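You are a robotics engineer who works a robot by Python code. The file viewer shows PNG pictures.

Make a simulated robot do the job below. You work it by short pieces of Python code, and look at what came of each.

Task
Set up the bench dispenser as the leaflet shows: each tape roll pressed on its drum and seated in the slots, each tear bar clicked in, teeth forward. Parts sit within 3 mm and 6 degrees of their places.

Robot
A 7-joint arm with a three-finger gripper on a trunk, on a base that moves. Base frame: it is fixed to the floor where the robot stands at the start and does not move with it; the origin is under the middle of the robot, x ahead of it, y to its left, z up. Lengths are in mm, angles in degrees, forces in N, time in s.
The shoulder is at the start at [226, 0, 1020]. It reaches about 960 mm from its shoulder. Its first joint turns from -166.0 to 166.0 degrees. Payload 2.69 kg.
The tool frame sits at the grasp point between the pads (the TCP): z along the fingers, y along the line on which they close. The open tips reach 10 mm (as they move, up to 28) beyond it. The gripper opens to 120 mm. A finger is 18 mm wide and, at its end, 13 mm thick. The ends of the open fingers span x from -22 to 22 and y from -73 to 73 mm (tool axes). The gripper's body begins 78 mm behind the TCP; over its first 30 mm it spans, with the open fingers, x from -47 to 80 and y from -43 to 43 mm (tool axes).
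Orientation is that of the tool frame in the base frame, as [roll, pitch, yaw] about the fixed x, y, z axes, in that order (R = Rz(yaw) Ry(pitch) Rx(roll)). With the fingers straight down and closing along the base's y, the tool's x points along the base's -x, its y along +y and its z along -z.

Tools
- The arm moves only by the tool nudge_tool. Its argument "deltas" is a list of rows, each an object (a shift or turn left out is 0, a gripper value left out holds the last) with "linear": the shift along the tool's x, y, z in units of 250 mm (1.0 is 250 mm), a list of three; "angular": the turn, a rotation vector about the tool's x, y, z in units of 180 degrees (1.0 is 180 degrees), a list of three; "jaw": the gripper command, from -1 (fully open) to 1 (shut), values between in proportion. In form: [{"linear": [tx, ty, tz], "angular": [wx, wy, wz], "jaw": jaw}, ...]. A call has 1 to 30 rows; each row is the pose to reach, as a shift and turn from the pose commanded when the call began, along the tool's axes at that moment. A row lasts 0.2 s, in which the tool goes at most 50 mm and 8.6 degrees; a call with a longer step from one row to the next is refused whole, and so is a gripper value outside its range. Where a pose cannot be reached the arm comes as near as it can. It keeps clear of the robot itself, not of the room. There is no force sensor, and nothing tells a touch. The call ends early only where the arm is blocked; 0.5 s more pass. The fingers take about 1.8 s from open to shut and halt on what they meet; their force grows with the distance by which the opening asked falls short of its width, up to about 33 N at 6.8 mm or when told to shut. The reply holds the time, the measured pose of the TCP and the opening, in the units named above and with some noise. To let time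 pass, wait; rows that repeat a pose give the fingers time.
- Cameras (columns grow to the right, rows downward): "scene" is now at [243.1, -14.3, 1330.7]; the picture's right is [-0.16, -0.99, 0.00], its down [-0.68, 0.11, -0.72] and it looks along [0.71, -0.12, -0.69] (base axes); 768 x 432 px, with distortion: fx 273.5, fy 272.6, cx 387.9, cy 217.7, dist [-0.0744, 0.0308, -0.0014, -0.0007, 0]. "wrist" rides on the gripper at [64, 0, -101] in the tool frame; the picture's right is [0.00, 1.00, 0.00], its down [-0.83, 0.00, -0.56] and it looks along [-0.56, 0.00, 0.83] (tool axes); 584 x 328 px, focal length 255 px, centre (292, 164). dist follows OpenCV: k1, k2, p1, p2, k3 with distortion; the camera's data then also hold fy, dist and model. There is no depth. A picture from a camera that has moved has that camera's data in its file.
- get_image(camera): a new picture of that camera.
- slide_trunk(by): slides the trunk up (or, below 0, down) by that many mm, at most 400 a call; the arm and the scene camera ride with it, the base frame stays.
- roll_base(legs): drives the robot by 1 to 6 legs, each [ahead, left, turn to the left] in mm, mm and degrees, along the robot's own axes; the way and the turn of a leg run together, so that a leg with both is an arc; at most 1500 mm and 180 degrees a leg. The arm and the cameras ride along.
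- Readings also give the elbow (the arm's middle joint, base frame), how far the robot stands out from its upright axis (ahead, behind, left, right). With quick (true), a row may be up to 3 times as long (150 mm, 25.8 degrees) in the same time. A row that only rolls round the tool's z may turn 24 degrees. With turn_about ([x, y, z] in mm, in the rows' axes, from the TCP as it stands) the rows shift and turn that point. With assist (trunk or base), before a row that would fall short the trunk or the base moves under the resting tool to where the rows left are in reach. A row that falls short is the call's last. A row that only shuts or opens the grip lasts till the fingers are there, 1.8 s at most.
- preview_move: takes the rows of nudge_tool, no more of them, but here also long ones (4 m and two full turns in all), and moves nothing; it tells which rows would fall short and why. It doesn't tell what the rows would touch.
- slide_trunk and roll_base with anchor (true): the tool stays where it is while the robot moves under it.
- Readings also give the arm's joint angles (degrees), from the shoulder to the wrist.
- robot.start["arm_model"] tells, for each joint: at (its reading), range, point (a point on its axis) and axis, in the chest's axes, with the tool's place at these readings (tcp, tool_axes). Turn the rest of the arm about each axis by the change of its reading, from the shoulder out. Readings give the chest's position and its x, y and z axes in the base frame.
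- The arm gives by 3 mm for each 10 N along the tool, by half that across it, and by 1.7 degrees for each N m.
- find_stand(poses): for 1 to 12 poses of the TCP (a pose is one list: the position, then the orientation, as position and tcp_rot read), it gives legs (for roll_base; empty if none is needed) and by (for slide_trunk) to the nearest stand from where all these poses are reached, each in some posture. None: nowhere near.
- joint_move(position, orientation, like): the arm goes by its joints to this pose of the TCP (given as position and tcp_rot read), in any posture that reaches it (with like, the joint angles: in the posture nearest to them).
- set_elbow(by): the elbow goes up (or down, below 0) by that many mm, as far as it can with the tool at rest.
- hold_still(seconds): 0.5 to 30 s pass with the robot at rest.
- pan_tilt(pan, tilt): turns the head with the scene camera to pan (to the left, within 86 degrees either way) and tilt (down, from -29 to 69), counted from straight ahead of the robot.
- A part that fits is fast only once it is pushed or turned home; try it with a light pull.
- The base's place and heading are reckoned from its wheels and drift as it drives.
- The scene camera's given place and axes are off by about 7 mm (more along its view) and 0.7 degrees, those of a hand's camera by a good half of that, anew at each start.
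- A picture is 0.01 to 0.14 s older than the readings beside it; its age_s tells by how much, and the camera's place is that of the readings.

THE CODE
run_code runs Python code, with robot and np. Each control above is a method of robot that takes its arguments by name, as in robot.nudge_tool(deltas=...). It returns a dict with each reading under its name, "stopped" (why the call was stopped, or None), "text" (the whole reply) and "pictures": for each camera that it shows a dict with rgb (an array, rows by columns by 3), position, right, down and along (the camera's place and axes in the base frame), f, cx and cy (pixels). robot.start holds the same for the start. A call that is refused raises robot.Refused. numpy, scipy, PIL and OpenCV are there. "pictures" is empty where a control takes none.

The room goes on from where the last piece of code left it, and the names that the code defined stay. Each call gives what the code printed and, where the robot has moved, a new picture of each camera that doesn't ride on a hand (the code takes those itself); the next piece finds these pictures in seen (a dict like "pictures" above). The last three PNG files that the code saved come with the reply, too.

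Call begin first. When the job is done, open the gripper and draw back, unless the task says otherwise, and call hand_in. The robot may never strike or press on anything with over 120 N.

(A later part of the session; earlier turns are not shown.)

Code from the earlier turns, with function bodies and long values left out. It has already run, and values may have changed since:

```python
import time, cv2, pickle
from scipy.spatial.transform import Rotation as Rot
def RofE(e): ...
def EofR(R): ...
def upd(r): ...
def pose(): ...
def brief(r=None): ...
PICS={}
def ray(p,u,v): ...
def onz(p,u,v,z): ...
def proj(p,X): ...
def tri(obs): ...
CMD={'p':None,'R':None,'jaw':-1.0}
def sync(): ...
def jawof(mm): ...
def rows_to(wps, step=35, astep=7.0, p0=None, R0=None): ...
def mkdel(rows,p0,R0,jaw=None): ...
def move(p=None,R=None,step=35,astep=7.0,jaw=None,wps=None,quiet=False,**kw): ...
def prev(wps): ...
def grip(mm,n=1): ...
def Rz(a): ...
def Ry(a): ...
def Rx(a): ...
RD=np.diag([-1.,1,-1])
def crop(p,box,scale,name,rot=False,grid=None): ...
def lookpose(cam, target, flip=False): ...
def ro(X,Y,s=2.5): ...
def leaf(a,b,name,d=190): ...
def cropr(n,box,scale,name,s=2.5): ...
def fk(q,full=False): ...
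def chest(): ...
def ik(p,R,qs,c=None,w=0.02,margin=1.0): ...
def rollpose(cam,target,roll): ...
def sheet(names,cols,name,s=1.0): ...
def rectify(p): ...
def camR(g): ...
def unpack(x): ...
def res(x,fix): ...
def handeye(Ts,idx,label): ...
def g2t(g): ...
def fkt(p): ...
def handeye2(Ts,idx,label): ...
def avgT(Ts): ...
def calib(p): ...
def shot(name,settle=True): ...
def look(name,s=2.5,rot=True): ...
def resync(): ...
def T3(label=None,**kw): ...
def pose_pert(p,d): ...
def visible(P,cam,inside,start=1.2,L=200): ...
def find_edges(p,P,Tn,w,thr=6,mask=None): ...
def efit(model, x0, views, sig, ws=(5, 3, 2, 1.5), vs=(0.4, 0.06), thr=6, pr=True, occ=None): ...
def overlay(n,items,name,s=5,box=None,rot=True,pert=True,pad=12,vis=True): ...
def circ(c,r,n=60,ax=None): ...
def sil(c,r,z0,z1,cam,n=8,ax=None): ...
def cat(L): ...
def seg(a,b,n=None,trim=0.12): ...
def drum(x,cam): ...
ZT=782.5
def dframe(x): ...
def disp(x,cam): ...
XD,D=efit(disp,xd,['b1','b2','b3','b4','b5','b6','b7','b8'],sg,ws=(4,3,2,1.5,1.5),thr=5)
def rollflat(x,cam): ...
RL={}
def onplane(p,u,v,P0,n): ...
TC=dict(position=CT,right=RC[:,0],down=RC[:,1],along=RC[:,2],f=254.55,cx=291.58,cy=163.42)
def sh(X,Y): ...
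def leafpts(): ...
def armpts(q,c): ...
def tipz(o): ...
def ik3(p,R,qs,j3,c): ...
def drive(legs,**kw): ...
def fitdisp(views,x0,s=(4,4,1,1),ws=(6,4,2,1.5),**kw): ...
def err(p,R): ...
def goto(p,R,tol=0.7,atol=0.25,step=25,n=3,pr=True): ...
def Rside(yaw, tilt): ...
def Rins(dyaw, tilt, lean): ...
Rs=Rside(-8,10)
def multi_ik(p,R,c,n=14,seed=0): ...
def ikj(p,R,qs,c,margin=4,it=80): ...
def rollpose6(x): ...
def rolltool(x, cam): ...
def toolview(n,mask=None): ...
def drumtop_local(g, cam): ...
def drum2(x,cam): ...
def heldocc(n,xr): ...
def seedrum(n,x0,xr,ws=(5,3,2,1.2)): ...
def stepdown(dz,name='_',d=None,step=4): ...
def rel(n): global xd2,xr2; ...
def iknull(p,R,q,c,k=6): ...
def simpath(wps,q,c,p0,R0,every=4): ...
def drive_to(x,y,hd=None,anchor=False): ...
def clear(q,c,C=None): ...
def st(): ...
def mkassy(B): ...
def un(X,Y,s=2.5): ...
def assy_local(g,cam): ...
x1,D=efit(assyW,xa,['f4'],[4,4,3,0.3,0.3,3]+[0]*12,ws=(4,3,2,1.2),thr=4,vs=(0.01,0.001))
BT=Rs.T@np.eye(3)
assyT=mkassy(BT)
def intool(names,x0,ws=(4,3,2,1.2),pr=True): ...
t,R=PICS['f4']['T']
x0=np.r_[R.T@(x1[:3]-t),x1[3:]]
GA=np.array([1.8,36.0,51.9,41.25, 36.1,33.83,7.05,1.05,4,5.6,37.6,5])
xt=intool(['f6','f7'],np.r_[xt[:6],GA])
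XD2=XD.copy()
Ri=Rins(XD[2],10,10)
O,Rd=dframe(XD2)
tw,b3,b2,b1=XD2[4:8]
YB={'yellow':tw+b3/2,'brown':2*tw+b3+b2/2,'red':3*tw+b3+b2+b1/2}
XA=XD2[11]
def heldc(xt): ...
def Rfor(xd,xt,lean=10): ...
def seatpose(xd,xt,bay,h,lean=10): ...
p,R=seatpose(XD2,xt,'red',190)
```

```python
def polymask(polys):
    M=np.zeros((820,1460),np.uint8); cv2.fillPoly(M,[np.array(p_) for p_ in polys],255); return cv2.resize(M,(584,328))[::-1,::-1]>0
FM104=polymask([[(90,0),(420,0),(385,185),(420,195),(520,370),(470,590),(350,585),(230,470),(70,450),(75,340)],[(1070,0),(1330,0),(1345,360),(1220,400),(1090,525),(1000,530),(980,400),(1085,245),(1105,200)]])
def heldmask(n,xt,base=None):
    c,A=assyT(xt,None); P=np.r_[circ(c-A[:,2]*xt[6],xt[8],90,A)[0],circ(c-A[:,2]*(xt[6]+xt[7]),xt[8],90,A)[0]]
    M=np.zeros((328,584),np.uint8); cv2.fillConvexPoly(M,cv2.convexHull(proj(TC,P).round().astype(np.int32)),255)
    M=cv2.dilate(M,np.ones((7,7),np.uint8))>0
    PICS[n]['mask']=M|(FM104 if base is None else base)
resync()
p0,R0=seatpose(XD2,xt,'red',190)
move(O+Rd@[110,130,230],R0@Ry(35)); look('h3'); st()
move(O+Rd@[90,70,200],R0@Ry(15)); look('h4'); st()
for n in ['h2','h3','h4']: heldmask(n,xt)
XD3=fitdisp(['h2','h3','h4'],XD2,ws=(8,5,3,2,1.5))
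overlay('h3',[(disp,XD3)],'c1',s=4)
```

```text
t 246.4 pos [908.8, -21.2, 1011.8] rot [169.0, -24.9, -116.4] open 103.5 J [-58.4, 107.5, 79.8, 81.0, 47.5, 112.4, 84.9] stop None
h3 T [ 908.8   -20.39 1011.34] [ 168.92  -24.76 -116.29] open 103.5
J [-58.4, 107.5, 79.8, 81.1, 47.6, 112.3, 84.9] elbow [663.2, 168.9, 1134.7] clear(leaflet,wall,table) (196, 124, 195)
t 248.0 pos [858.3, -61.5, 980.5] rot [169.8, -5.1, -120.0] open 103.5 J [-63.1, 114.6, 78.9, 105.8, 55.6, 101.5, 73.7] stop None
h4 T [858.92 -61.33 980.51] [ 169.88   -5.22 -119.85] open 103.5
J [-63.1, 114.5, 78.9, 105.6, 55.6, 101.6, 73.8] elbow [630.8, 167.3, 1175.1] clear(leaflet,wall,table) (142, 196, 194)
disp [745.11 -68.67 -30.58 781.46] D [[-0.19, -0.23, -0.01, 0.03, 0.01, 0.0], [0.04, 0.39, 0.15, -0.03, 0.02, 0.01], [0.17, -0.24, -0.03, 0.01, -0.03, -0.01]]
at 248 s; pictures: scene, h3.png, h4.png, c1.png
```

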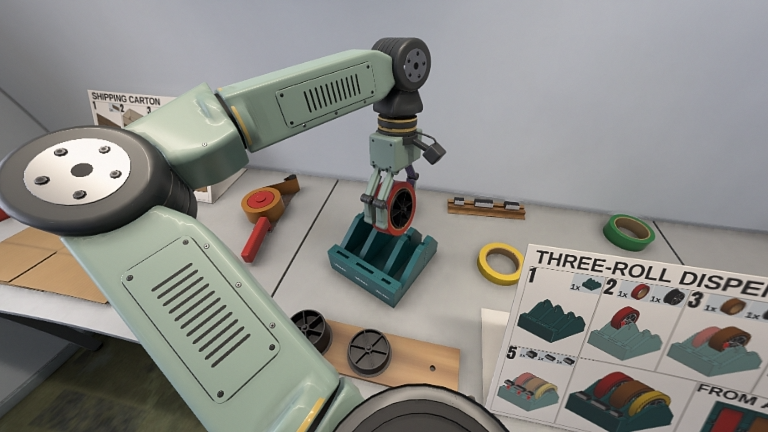

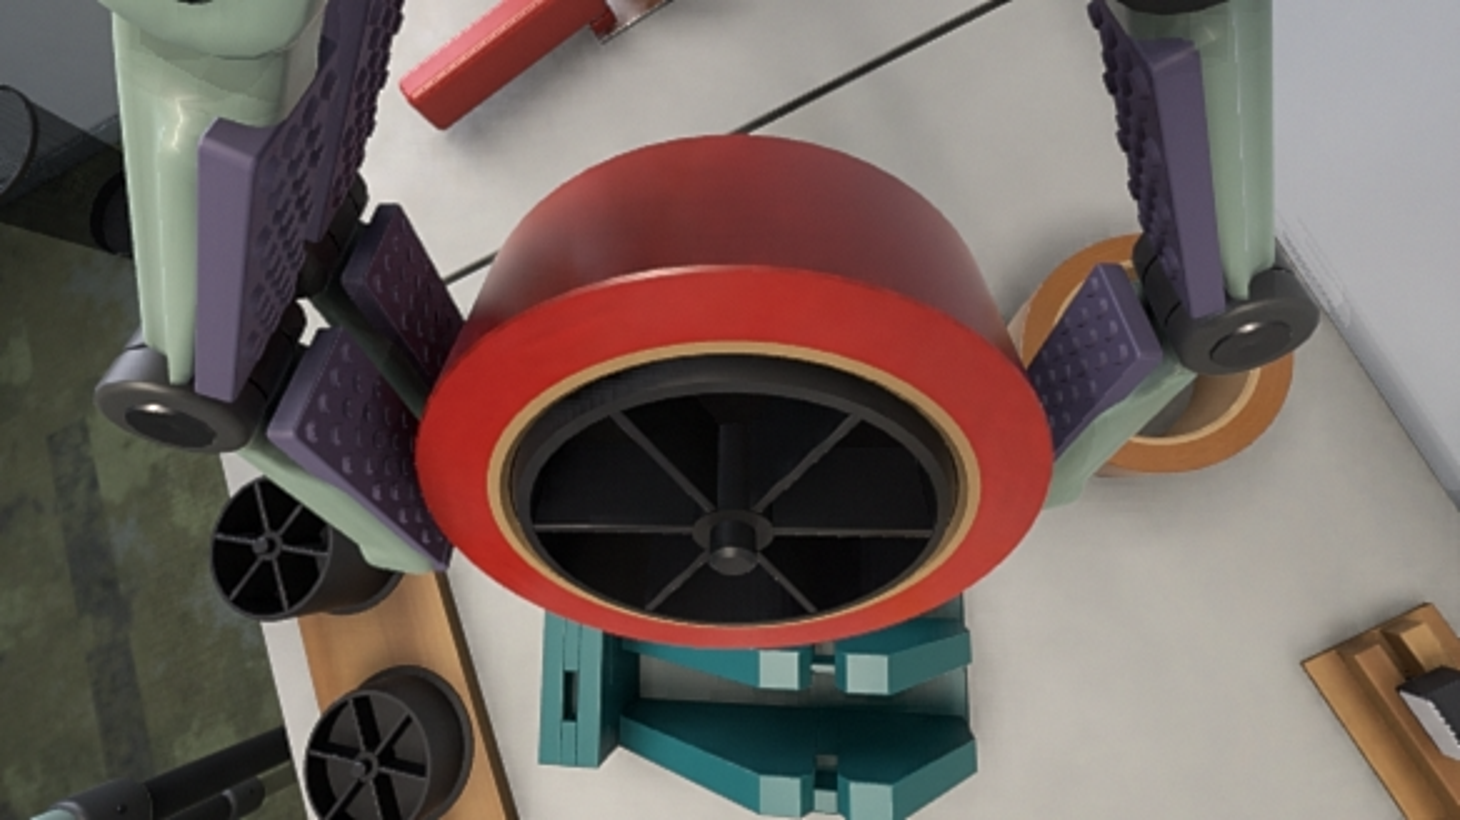

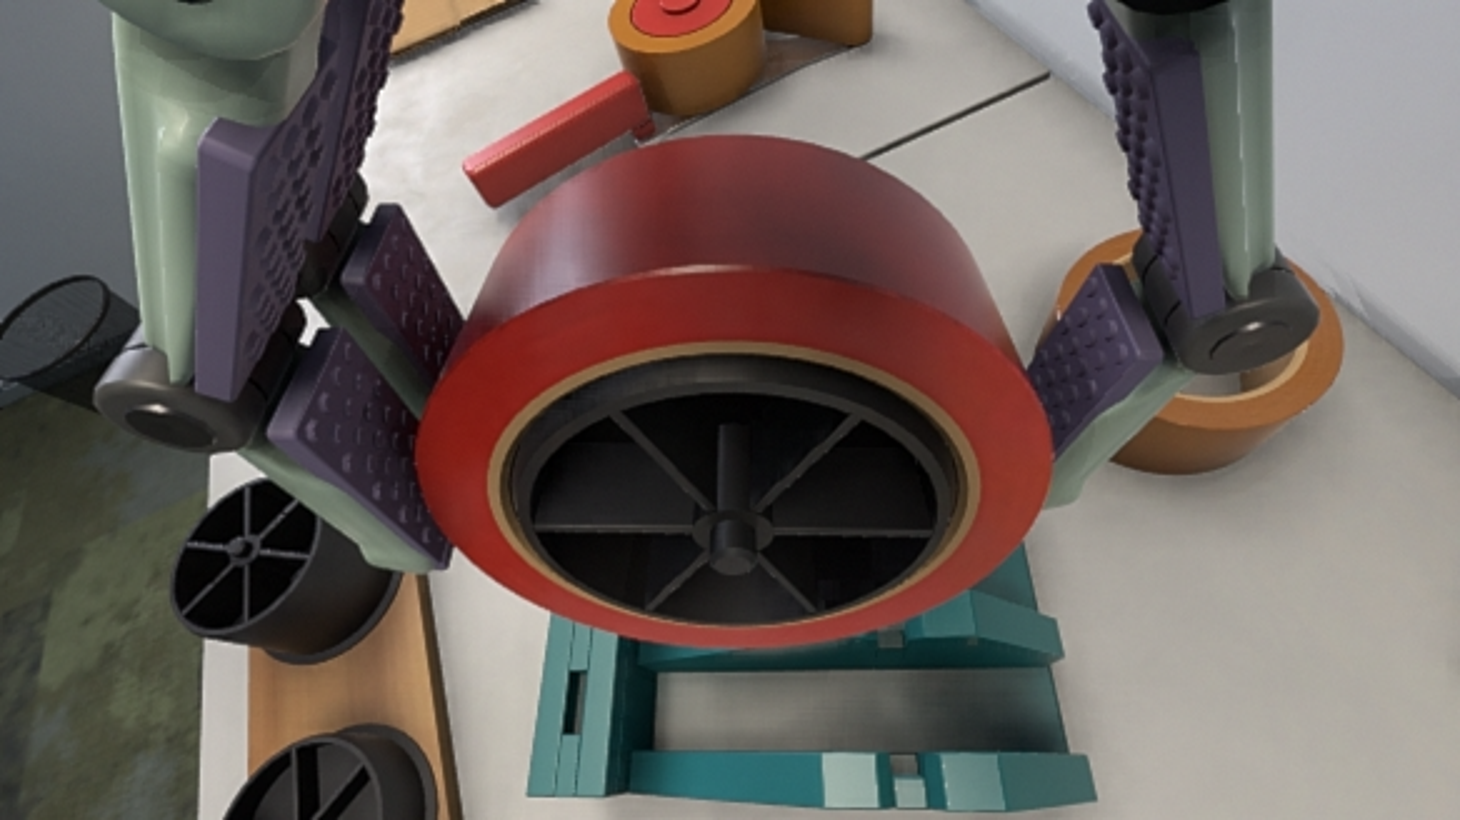

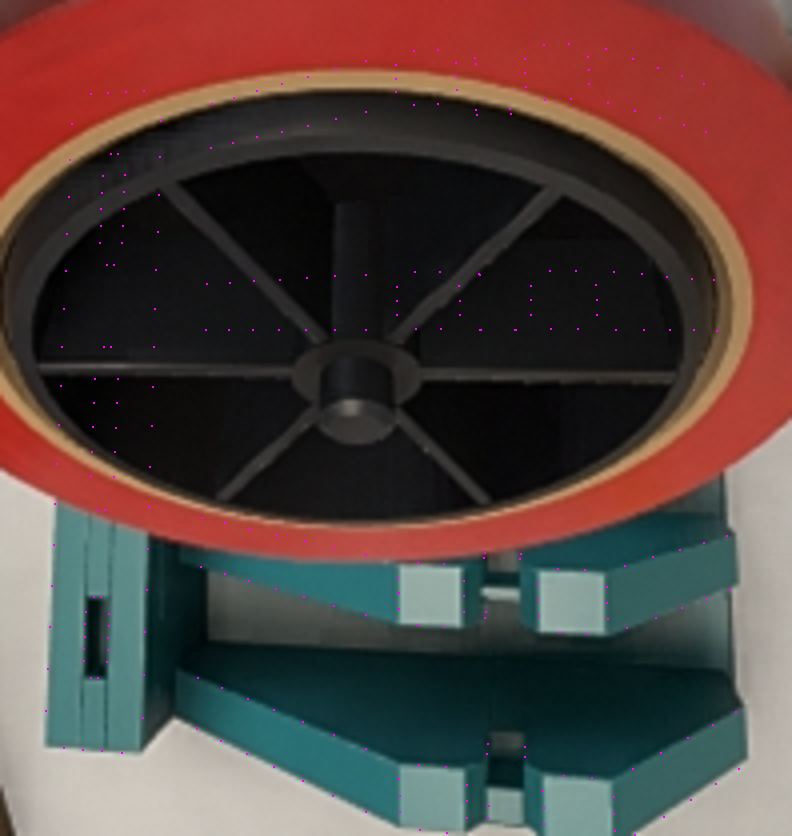

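```python
def relseat(n,bay,xd0,xt,ws=(4,3,2,1.2),s=(3,3,0.15,0.6)):
    heldmask(n,xt)
    xd,_=efit(disp,xd0,[n],list(s)+[0]*19,ws=ws,thr=5,pr=False,vs=(0.01,0.001))
    t,R=PICS[n]['T']; c,ax=heldc(xt); O,Rd=dframe(xd)
    e=Rd.T@(t+R@c-O)-[XA,YB[bay],0]; a=Rd.T@(R@ax)
    print(n,'disp',xd[:4],'| back,left,height',e,'axis err back,up deg',np.degrees(a[[0,2]]))
    return xd,e
resync()
goto(*seatpose(XD3,xt,'red',150),tol=1.0); look('h5'); st()
xt=intool(['h3','h4','h5'],xt)
xd5,e=relseat('h5','red',XD3,xt)
xd5b,e=relseat('h5','red',XD3,xt,s=(3,3,1,3))
overlay('h5',[(disp,xd5)],'c1',s=4)
```

```text
goto [926.68 -10.31 942.11] err [ 0.33 -1.1   0.11] [-0.08 -0.03  0.32] n 3
h5 T [926.99 -11.41 942.21] [ 169.93    9.35 -121.89] open 103.5
J [-58.3, 114.9, 87.6, 101.1, 72.4, 99.2, 79.0] elbow [653.9, 156.0, 1171.4] clear(leaflet,wall,table) (186, 159, 194)
['h3', 'h4', 'h5'] drum top in tool [17.21 -0.15  8.04] tilt [0.05 0.38] spoke 81.4
h5 disp [745.07 -68.06 -30.62 781.33] | back,left,height [  0.98  -1.21 150.21] axis err back,up deg [0.4  0.12]
h5 disp [745.   -67.92 -30.62 781.1 ] | back,left,height [  1.1   -1.3  150.45] axis err back,up deg [0.41 0.12]
at 254 s; pictures: scene, h5.png, c1.png
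```

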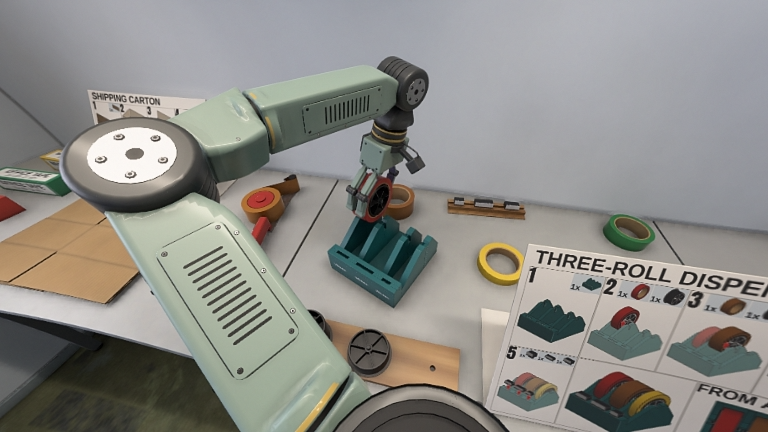

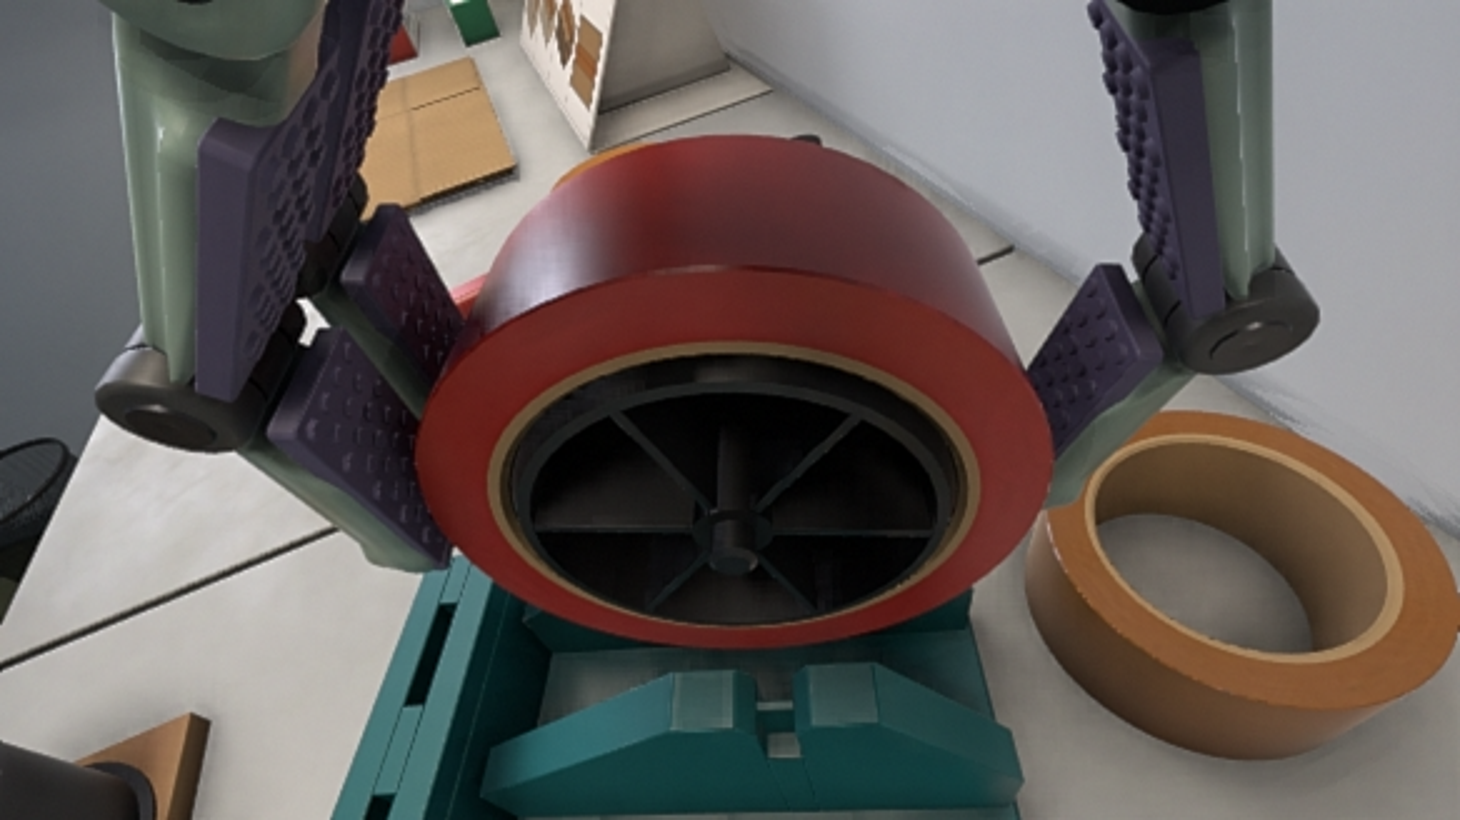

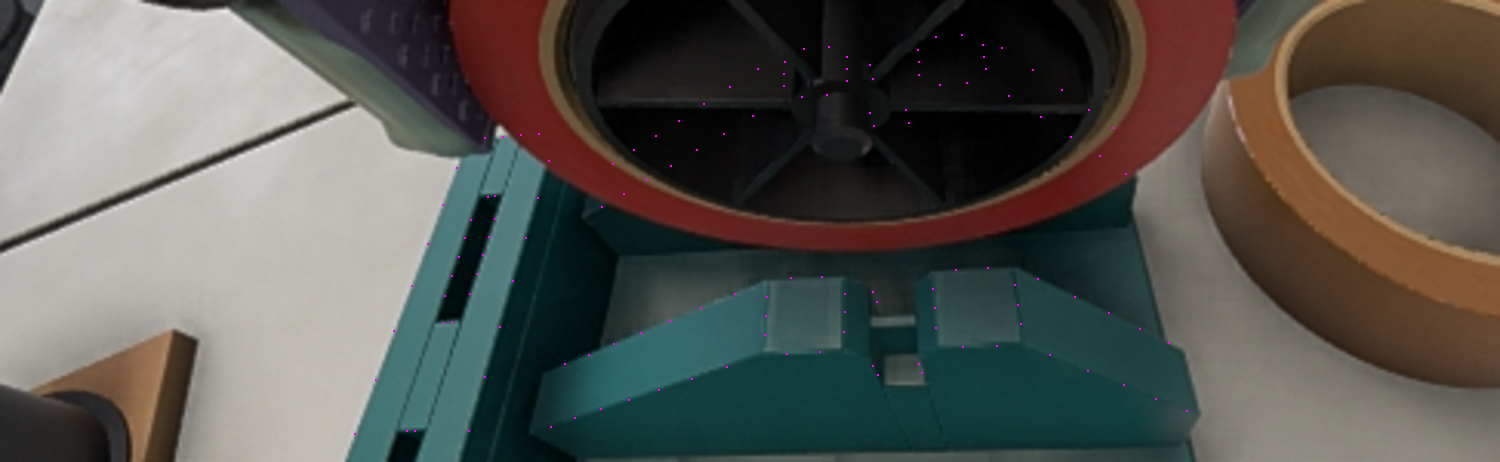

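```python
def meas(n,bay,pr=False):
    p=shot(n); heldmask(n,xt)
    xd,_=efit(disp,XD3,[n],[3,3,0.1,0.6]+[0]*19,ws=(4,2,1.2),thr=5,pr=False,vs=(0.01,0.001))
    t,R=p['T']; c,ax=heldc(xt); O,Rd=dframe(xd)
    return Rd.T@(t+R@c-O)-[XA,YB[bay],0], np.degrees((Rd.T@(R@ax))[[0,2]]), xd
O,Rd=dframe(XD3); tot=np.zeros(3)
for d,stp in [([0,0,0],1),([-0.3,0.3,0],1),([-0.3,0.3,0],1),([0,0,1],1),([0,0,1],1),([0,0,3],1),([0,0,3],1),([0,0,-3],5),([0,0,-3],5),([0,0,0],1)]:
    move(CMD['p']+Rd@d,step=stp,quiet=True); tot+=d
    e,a,xd=meas('_','red'); print(d,'resid',e-tot,a,'disp',xd[:4])
```

```text
[0, 0, 0] resid [  0.88  -1.19 150.09] [0.4  0.12] disp [745.15 -68.17 -30.61 781.42]
[-0.3, 0.3, 0] resid [ -0.19  -1.09 150.49] [0.45 0.17] disp [744.97 -68.38 -30.59 781.45]
[-0.3, 0.3, 0] resid [  0.17  -1.46 150.52] [0.44 0.17] disp [744.96 -68.32 -30.59 781.42]
[0, 0, 1] resid [  0.3   -1.35 151.06] [0.4  0.19] disp [744.88 -68.51 -30.59 781.35]
[0, 0, 1] resid [  0.3   -1.25 151.66] [0.4  0.17] disp [744.96 -68.18 -30.58 781.34]
[0, 0, 3] resid [ -0.31  -0.86 151.52] [0.4  0.13] disp [745.29 -67.83 -30.58 781.46]
[0, 0, 3] resid [ -0.8   -0.51 150.47] [0.42 0.13] disp [745.73 -67.98 -30.58 781.41]
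[0, 0, -3] resid [ -1.25  -0.96 150.77] [0.43 0.14] disp [744.87 -68.07 -30.59 781.26]
[0, 0, -3] resid [ -0.74  -0.52 151.17] [0.35 0.16] disp [745.01 -68.15 -30.59 781.37]
[0, 0, 0] resid [ -0.73  -0.5  151.18] [0.35 0.16] disp [745.   -68.18 -30.6  781.37]
at 264 s; pictures: scene
```

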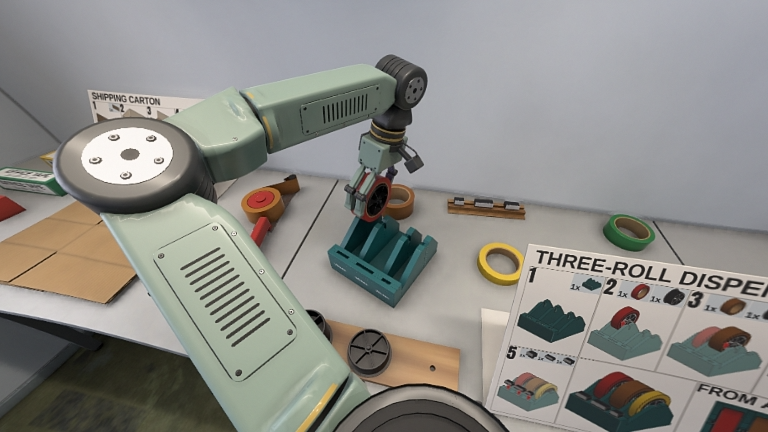

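```python
def servo(bay,h,left=0.0,back=0.0,tol=0.45,n=3,name='_',rot=True,step=4):
    global LAST
    O,Rd=dframe(XD3)
    e,a,xd=LAST
    for i in range(n):
        d=np.array([back,left,h])-e
        dR=Rot.from_rotvec(Rd@np.radians([a[1],0,-a[0]])).as_matrix() if (rot and np.abs(a).max()>0.25) else np.eye(3)
        r=move(CMD['p']+Rd@d,dR@CMD['R'],step=step,quiet=True)
        LAST=e,a,xd=meas(name,bay); print('  want',h,'got',e,a,'disp',xd[:4],'meas-cmd',Rd.T@(PICS[name]['T'][0]-CMD['p']))
        if r['stopped'] or abs(e[2]-h)>1.8: print('lag'); return False
        if abs(e[1]-left)<tol and abs(e[0]-back)<2*tol: break
    return True
LAST=meas('_','red')
ok=servo('red',144,n=3) and servo('red',136,n=4,tol=0.35,name='i1')
ok=ok and servo('red',128,n=1,name='i2') and servo('red',121,n=1,name='i3')
sheet(['i1','i2','i3'],2,'c1',1.25)
```

```text
want 144 got [ -0.37  -0.01 143.55] [-0.07 -0.27] disp [744.99 -68.22 -30.58 781.35] meas-cmd [-2.18  0.51  0.5 ]
  want 136 got [  1.54   0.12 136.17] [-0.1   0.17] disp [745.12 -68.13 -30.59 781.4 ] meas-cmd [-0.61  0.84  0.76]
  want 136 got [ -0.06   0.56 135.3 ] [-0.11  0.17] disp [745.01 -68.28 -30.59 781.35] meas-cmd [-0.67  1.2   0.01]
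  want 136 got [ -0.86   0.1  135.7 ] [-0.1   0.19] disp [744.63 -68.36 -30.59 781.21] meas-cmd [-1.82  1.04 -0.42]
  want 136 got [  0.57  -0.08 137.02] [-0.07  0.16] disp [745.08 -68.48 -30.6  781.31] meas-cmd [-0.78  1.07  0.7 ]
  want 128 got [ -0.75  -0.68 127.52] [-0.09  0.15] disp [745.18 -67.38 -30.59 781.39] meas-cmd [-2.02  1.4   0.3 ]
  want 121 got [  0.75  -0.53 121.41] [-0.11  0.15] disp [745.24 -68.03 -30.58 781.42] meas-cmd [-0.94  0.37  0.74]
at 273 s; pictures: scene, c1.png
```

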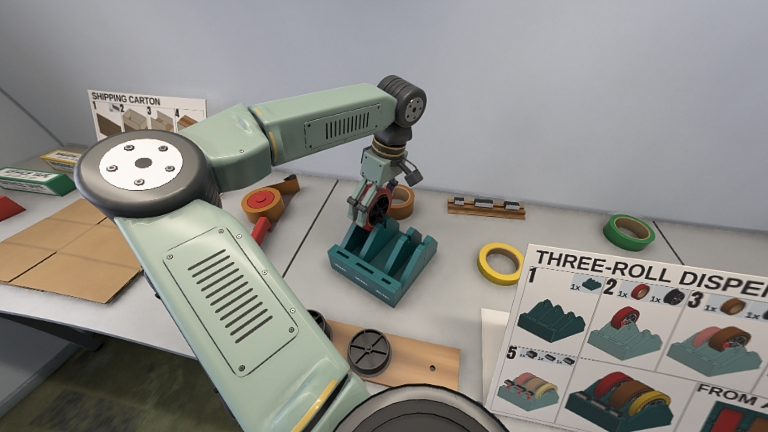

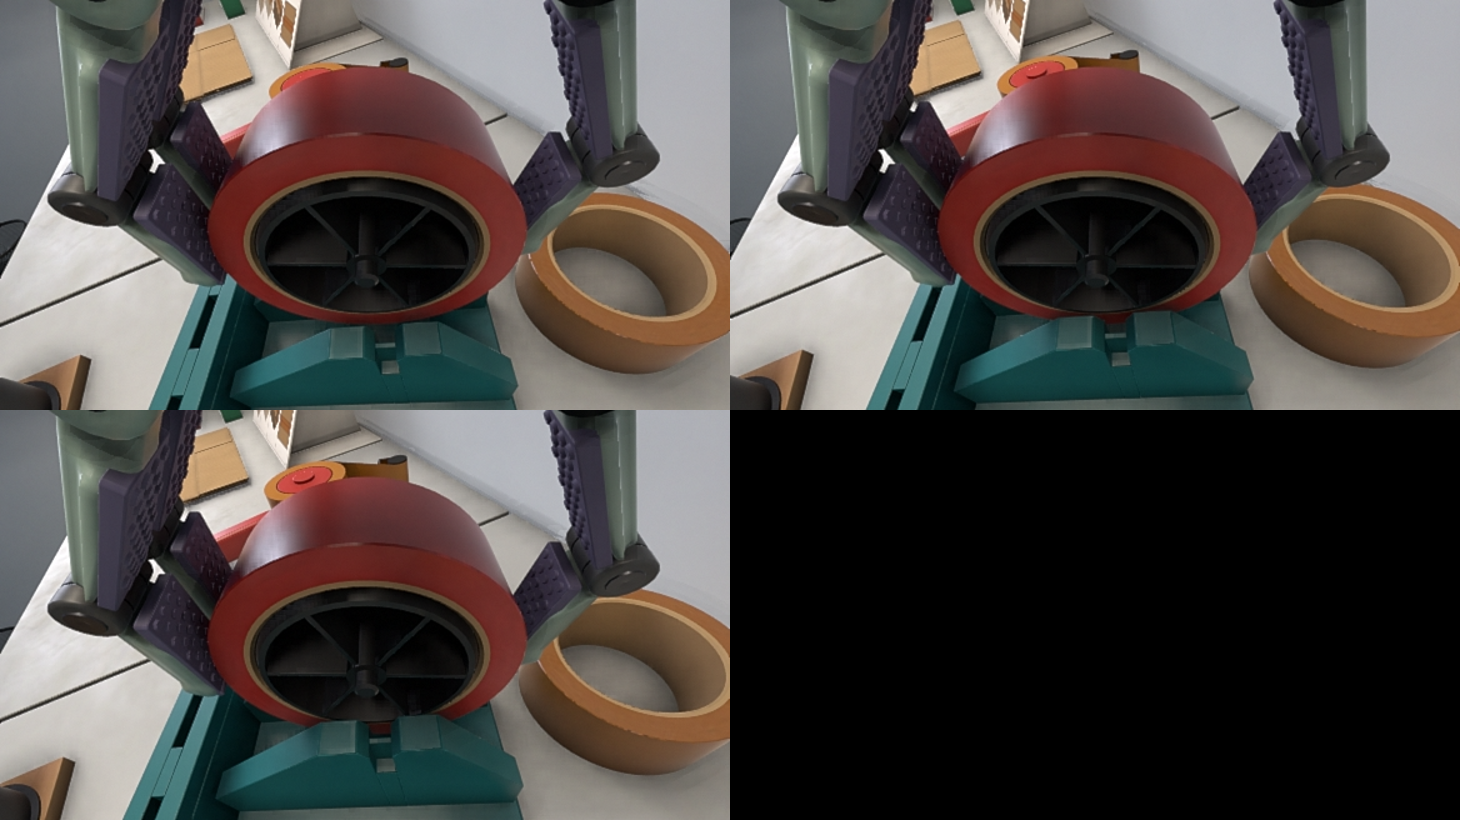

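```python
def descend(bay,hs,pre,gain=0.5,left=0.0,step=3,lagmax=2.2):
    global LAST
    O,Rd=dframe(XD3); names=[]
    hc=LAST[0][2]
    for i,h in enumerate(hs):
        e=LAST[0]; d=np.array([-gain*e[0],gain*(left-e[1]),h-hc]); hc=h
        r=move(CMD['p']+Rd@d,step=step,quiet=True); nm=pre+str(i); names.append(nm)
        LAST=e,a,xd=meas(nm,bay); print('  want',h,'got',e,a,'disp',xd[:4],'meas-cmd',Rd.T@(PICS[nm]['T'][0]-CMD['p']))
        if r['stopped'] or e[2]-h>lagmax: print('lag'); break
    sheet(names[-4:],2,'c1',1.25); return names
nn=descend('red',[108,97,90,82,76],'j')
intool([nn[-1]],xt,ws=(2,1.2))
```

```text
want 108 got [  0.48   0.12 108.4 ] [-0.07  0.14] disp [744.93 -68.28 -30.6  781.21] meas-cmd [-0.91  0.34  0.92]
  want 97 got [-1.08  0.04 97.71] [-0.13  0.12] disp [745.35 -67.92 -30.59 781.55] meas-cmd [-2.07  0.86  1.57]
  want 90 got [ 0.32  0.04 90.74] [-0.08  0.18] disp [744.79 -67.56 -30.59 781.4 ] meas-cmd [-1.88  0.92  1.46]
  want 82 got [-0.68 -0.43 82.38] [-0.13  0.2 ] disp [745.33 -68.46 -30.58 781.48] meas-cmd [-1.83 -0.01  1.19]
  want 76 got [ 0.41  0.22 75.87] [-0.12  0.18] disp [744.87 -68.55 -30.58 781.61] meas-cmd [-1.43  0.12  0.8 ]
['j4'] drum top in tool [16.99 -0.16  8.16] tilt [-0.05  0.73] spoke 81.2
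at 281 s; pictures: scene, c1.png
```

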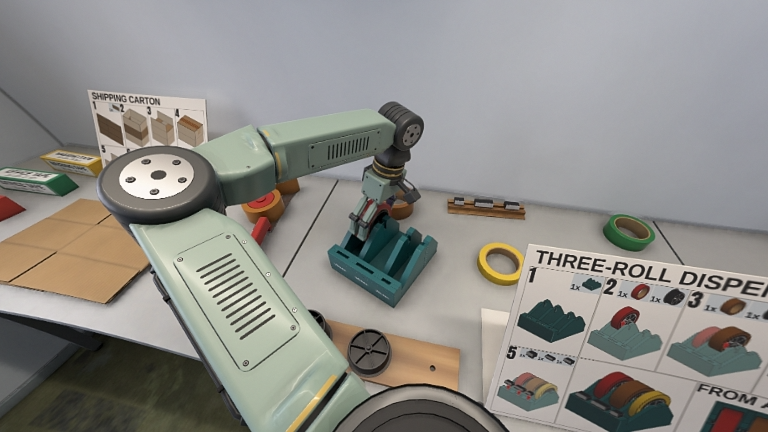

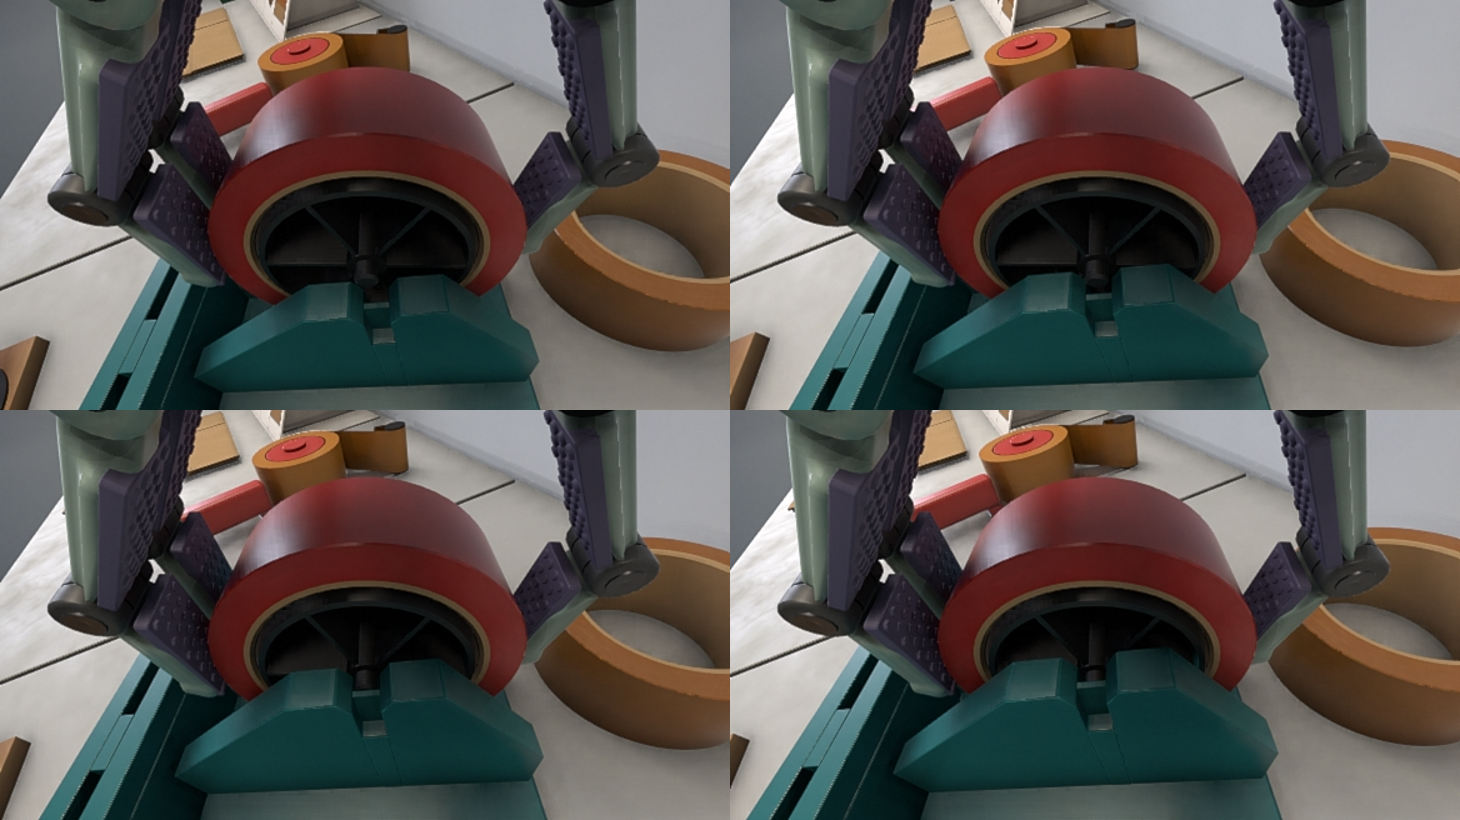

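```python
nn=descend('red',[72.5,70,67.5,65.5],'j',gain=0.3,step=1.5,lagmax=5)
intool([nn[-1]],xt,ws=(2,1.2))
```

```text
want 72.5 got [ 0.06 -0.77 72.26] [-0.1   0.13] disp [744.95 -68.06 -30.58 781.41] meas-cmd [-1.84 -0.36  0.35]
  want 70 got [-0.13  0.01 70.93] [-0.07  0.07] disp [745.39 -67.58 -30.58 781.32] meas-cmd [-1.82  0.81  1.42]
  want 67.5 got [-0.3   0.14 70.69] [-0.06 -0.12] disp [746.09 -68.29 -30.59 781.  ] meas-cmd [-1.04  0.64  3.35]
  want 65.5 got [-0.21  0.05 70.71] [-0.1  -0.17] disp [746.08 -68.21 -30.59 781.01] meas-cmd [-1.09  0.64  5.38]
lag
['j3'] drum top in tool [16.88 -0.1   8.22] tilt [0.04 0.8 ] spoke 80.9
at 286 s; pictures: scene, c1.png
```

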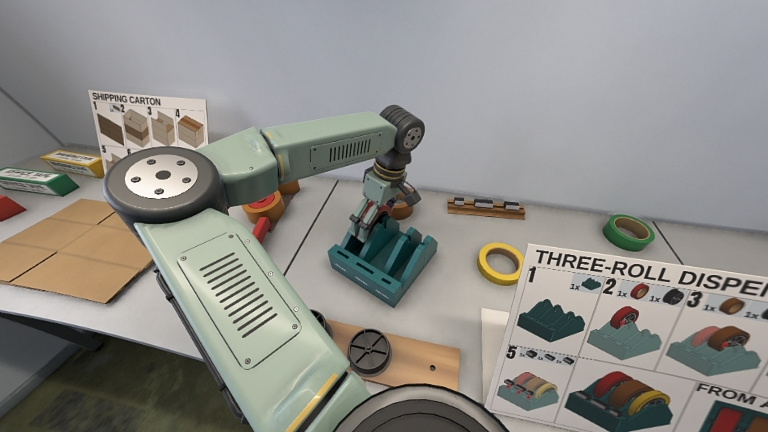

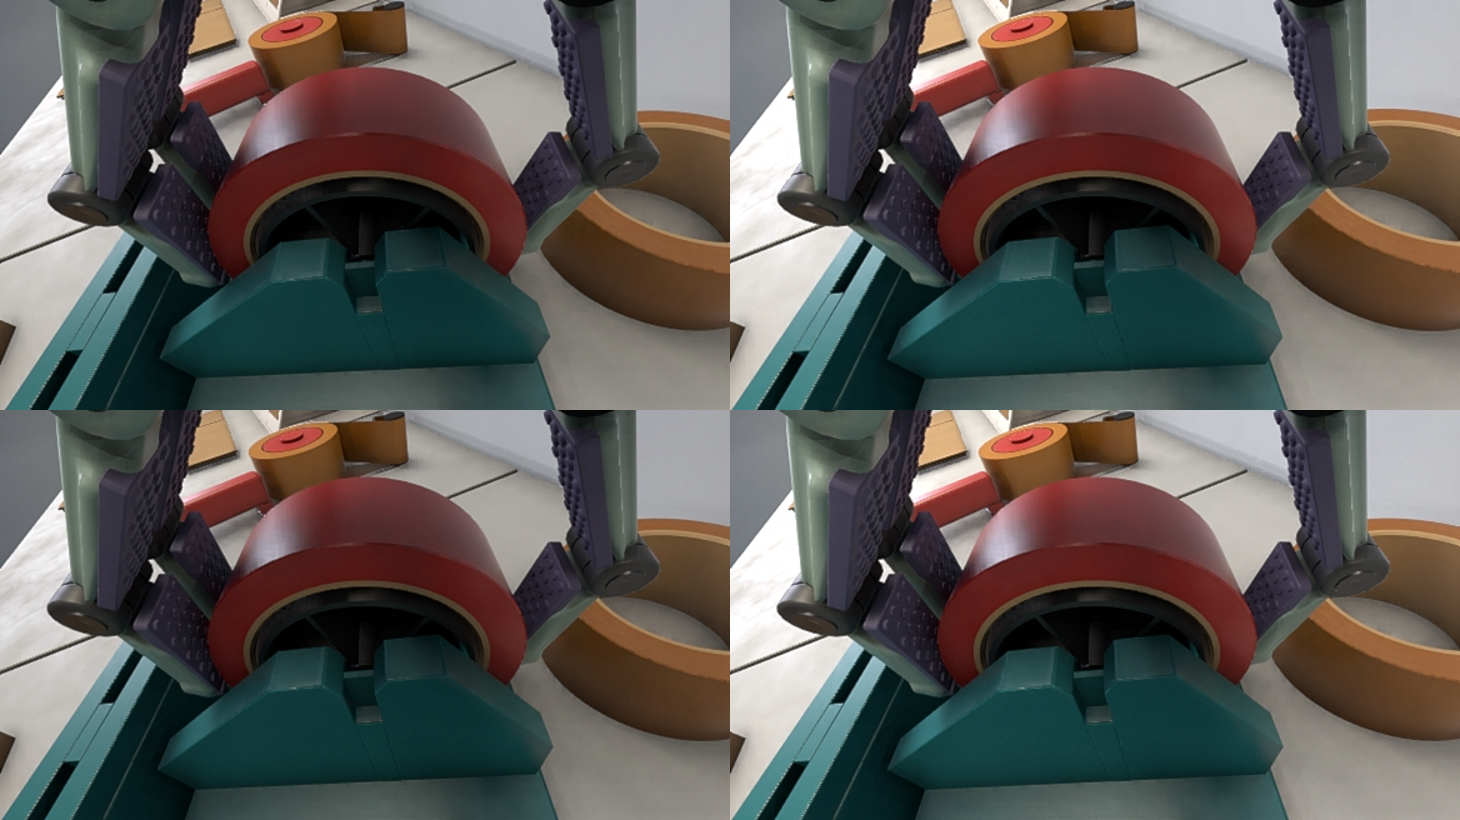

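```python
xd=LAST[2]; O,Rd=dframe(xd)
print('slot floor',(onplane(PICS['j3'],*sh(1099,722),O+Rd@[0,2*tw+b3+b2,0],Rd[:,1])-O)@Rd)
move(CMD['p']+[0,0,4],step=2,quiet=True)
grip(120,2); shot('j5')
move(CMD['p']-CMD['R'][:,2]*70,step=10); 
resync(); move(O+Rd@[125,90,185],Rins(xd[2],0,0)); look('j6')
XD4=fitdisp(['j6'],xd)
```

```text
slot floor [125.02 112.14  67.22]
t 287.1 pos [926.7, -10.5, 861.4] rot [169.7, 9.5, -122.6] open 120.1 J [-57.5, 109.2, 94.4, 105.1, 79.2, 93.2, 76.0] stop None
t 289.4 pos [932.4, -25.0, 930.4] rot [169.7, 9.5, -122.6] open 120.1 J [-56.0, 114.0, 88.7, 100.9, 73.3, 98.7, 77.7] stop None
t 291.0 pos [899.5, -56.2, 965.6] rot [-179.8, -0.1, -120.6] open 120.1 J [-64.8, 112.6, 78.1, 107.5, 64.9, 93.4, 74.8] stop None
j6 T [898.67 -56.15 966.15] [-179.82   -0.2  -120.57] open 120.1
disp [744.39 -68.97 -30.63 780.96] D [[0.02, 0.01, 0.01, 0.01, -0.0, -0.0]]
at 291 s; pictures: scene, j6.png
```

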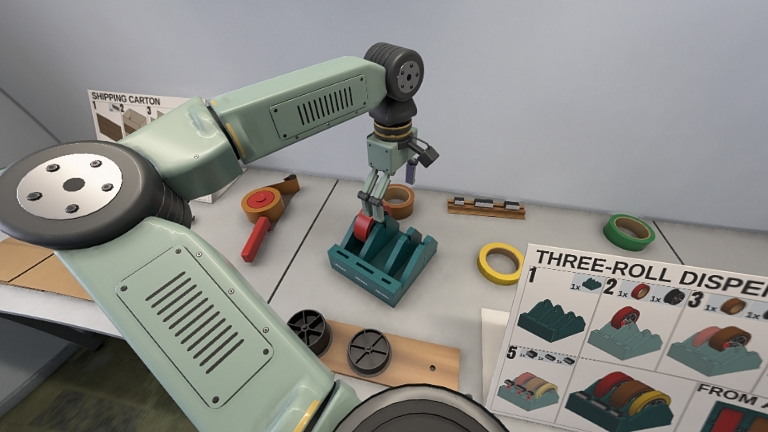

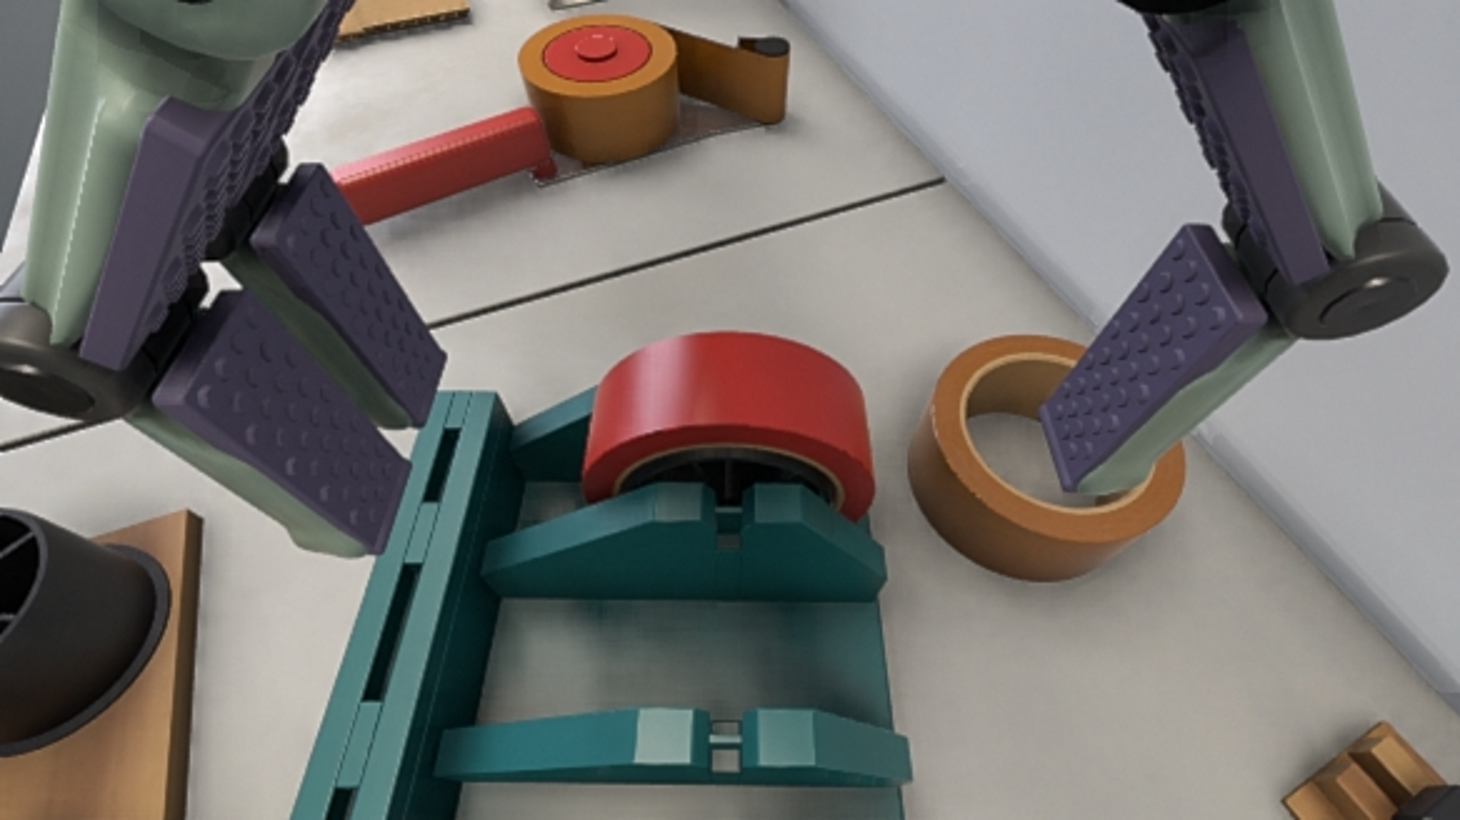

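```python
def carry(X,x_from,x_to):
    O1,R1=dframe(x_from);O2,R2=dframe(x_to); return O2+R2@R1.T@(np.array(X)-O1)
cb=carry([RL['brown'][0],RL['brown'][1],ZT],XD,XD4); print(cb)
Rg=Rz(20)@RD
resync(); prev([([cb[0]-20,cb[1],960],Rg),([cb[0],cb[1],820],Rg)])
move([cb[0]-30,cb[1]-10,960],Rg); look('m1'); st()
resync(); goto([cb[0],cb[1],880],Rg,tol=2); look('m2'); st()
xb,_=efit(rollflat,[cb[0],cb[1],781,47.5,52.5,38],['m1','m2'],[5,5,1,0.5,1,0.2],ws=(6,4,2,1.5))
```

```text
[1061.46  -52.08  781.27]
every row is in reach
t 293.6 pos [1032.7, -64.4, 961.2] rot [179.9, -0.5, -160.1] open 120.1 J [-44.1, 106.9, 83.7, 76.9, 74.3, 100.1, 125.1] stop None
m1 T [1031.35  -64.5   962.  ] [ 179.95   -0.11 -159.88] open 120.1
J [-44.4, 107.0, 83.6, 77.4, 74.5, 99.7, 124.8] elbow [724.5, 110.1, 1127.8] clear(leaflet,wall,table) (196, 70, 195)
goto [1061.46  -52.08  880.  ] err [ 0.59  1.21 -0.91] [0.05 0.09 0.18] n 1
m2 T [1061.97  -50.99  879.06] [ 179.95   -0.09 -159.82] open 120.1
J [-42.4, 100.5, 89.1, 73.9, 80.1, 93.8, 128.1] elbow [739.6, 112.0, 1083.3] clear(leaflet,wall,table) (196, 42, 155)
x [1065.37  -53.15  779.78   46.31   53.     37.93] 
 sd [0.4  0.34 0.7  0.29 0.18 0.12] 
 [('m1', 169, 0.12), ('m2', 174, 0.14)]
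at 297 s; pictures: scene, m1.png, m2.png
```

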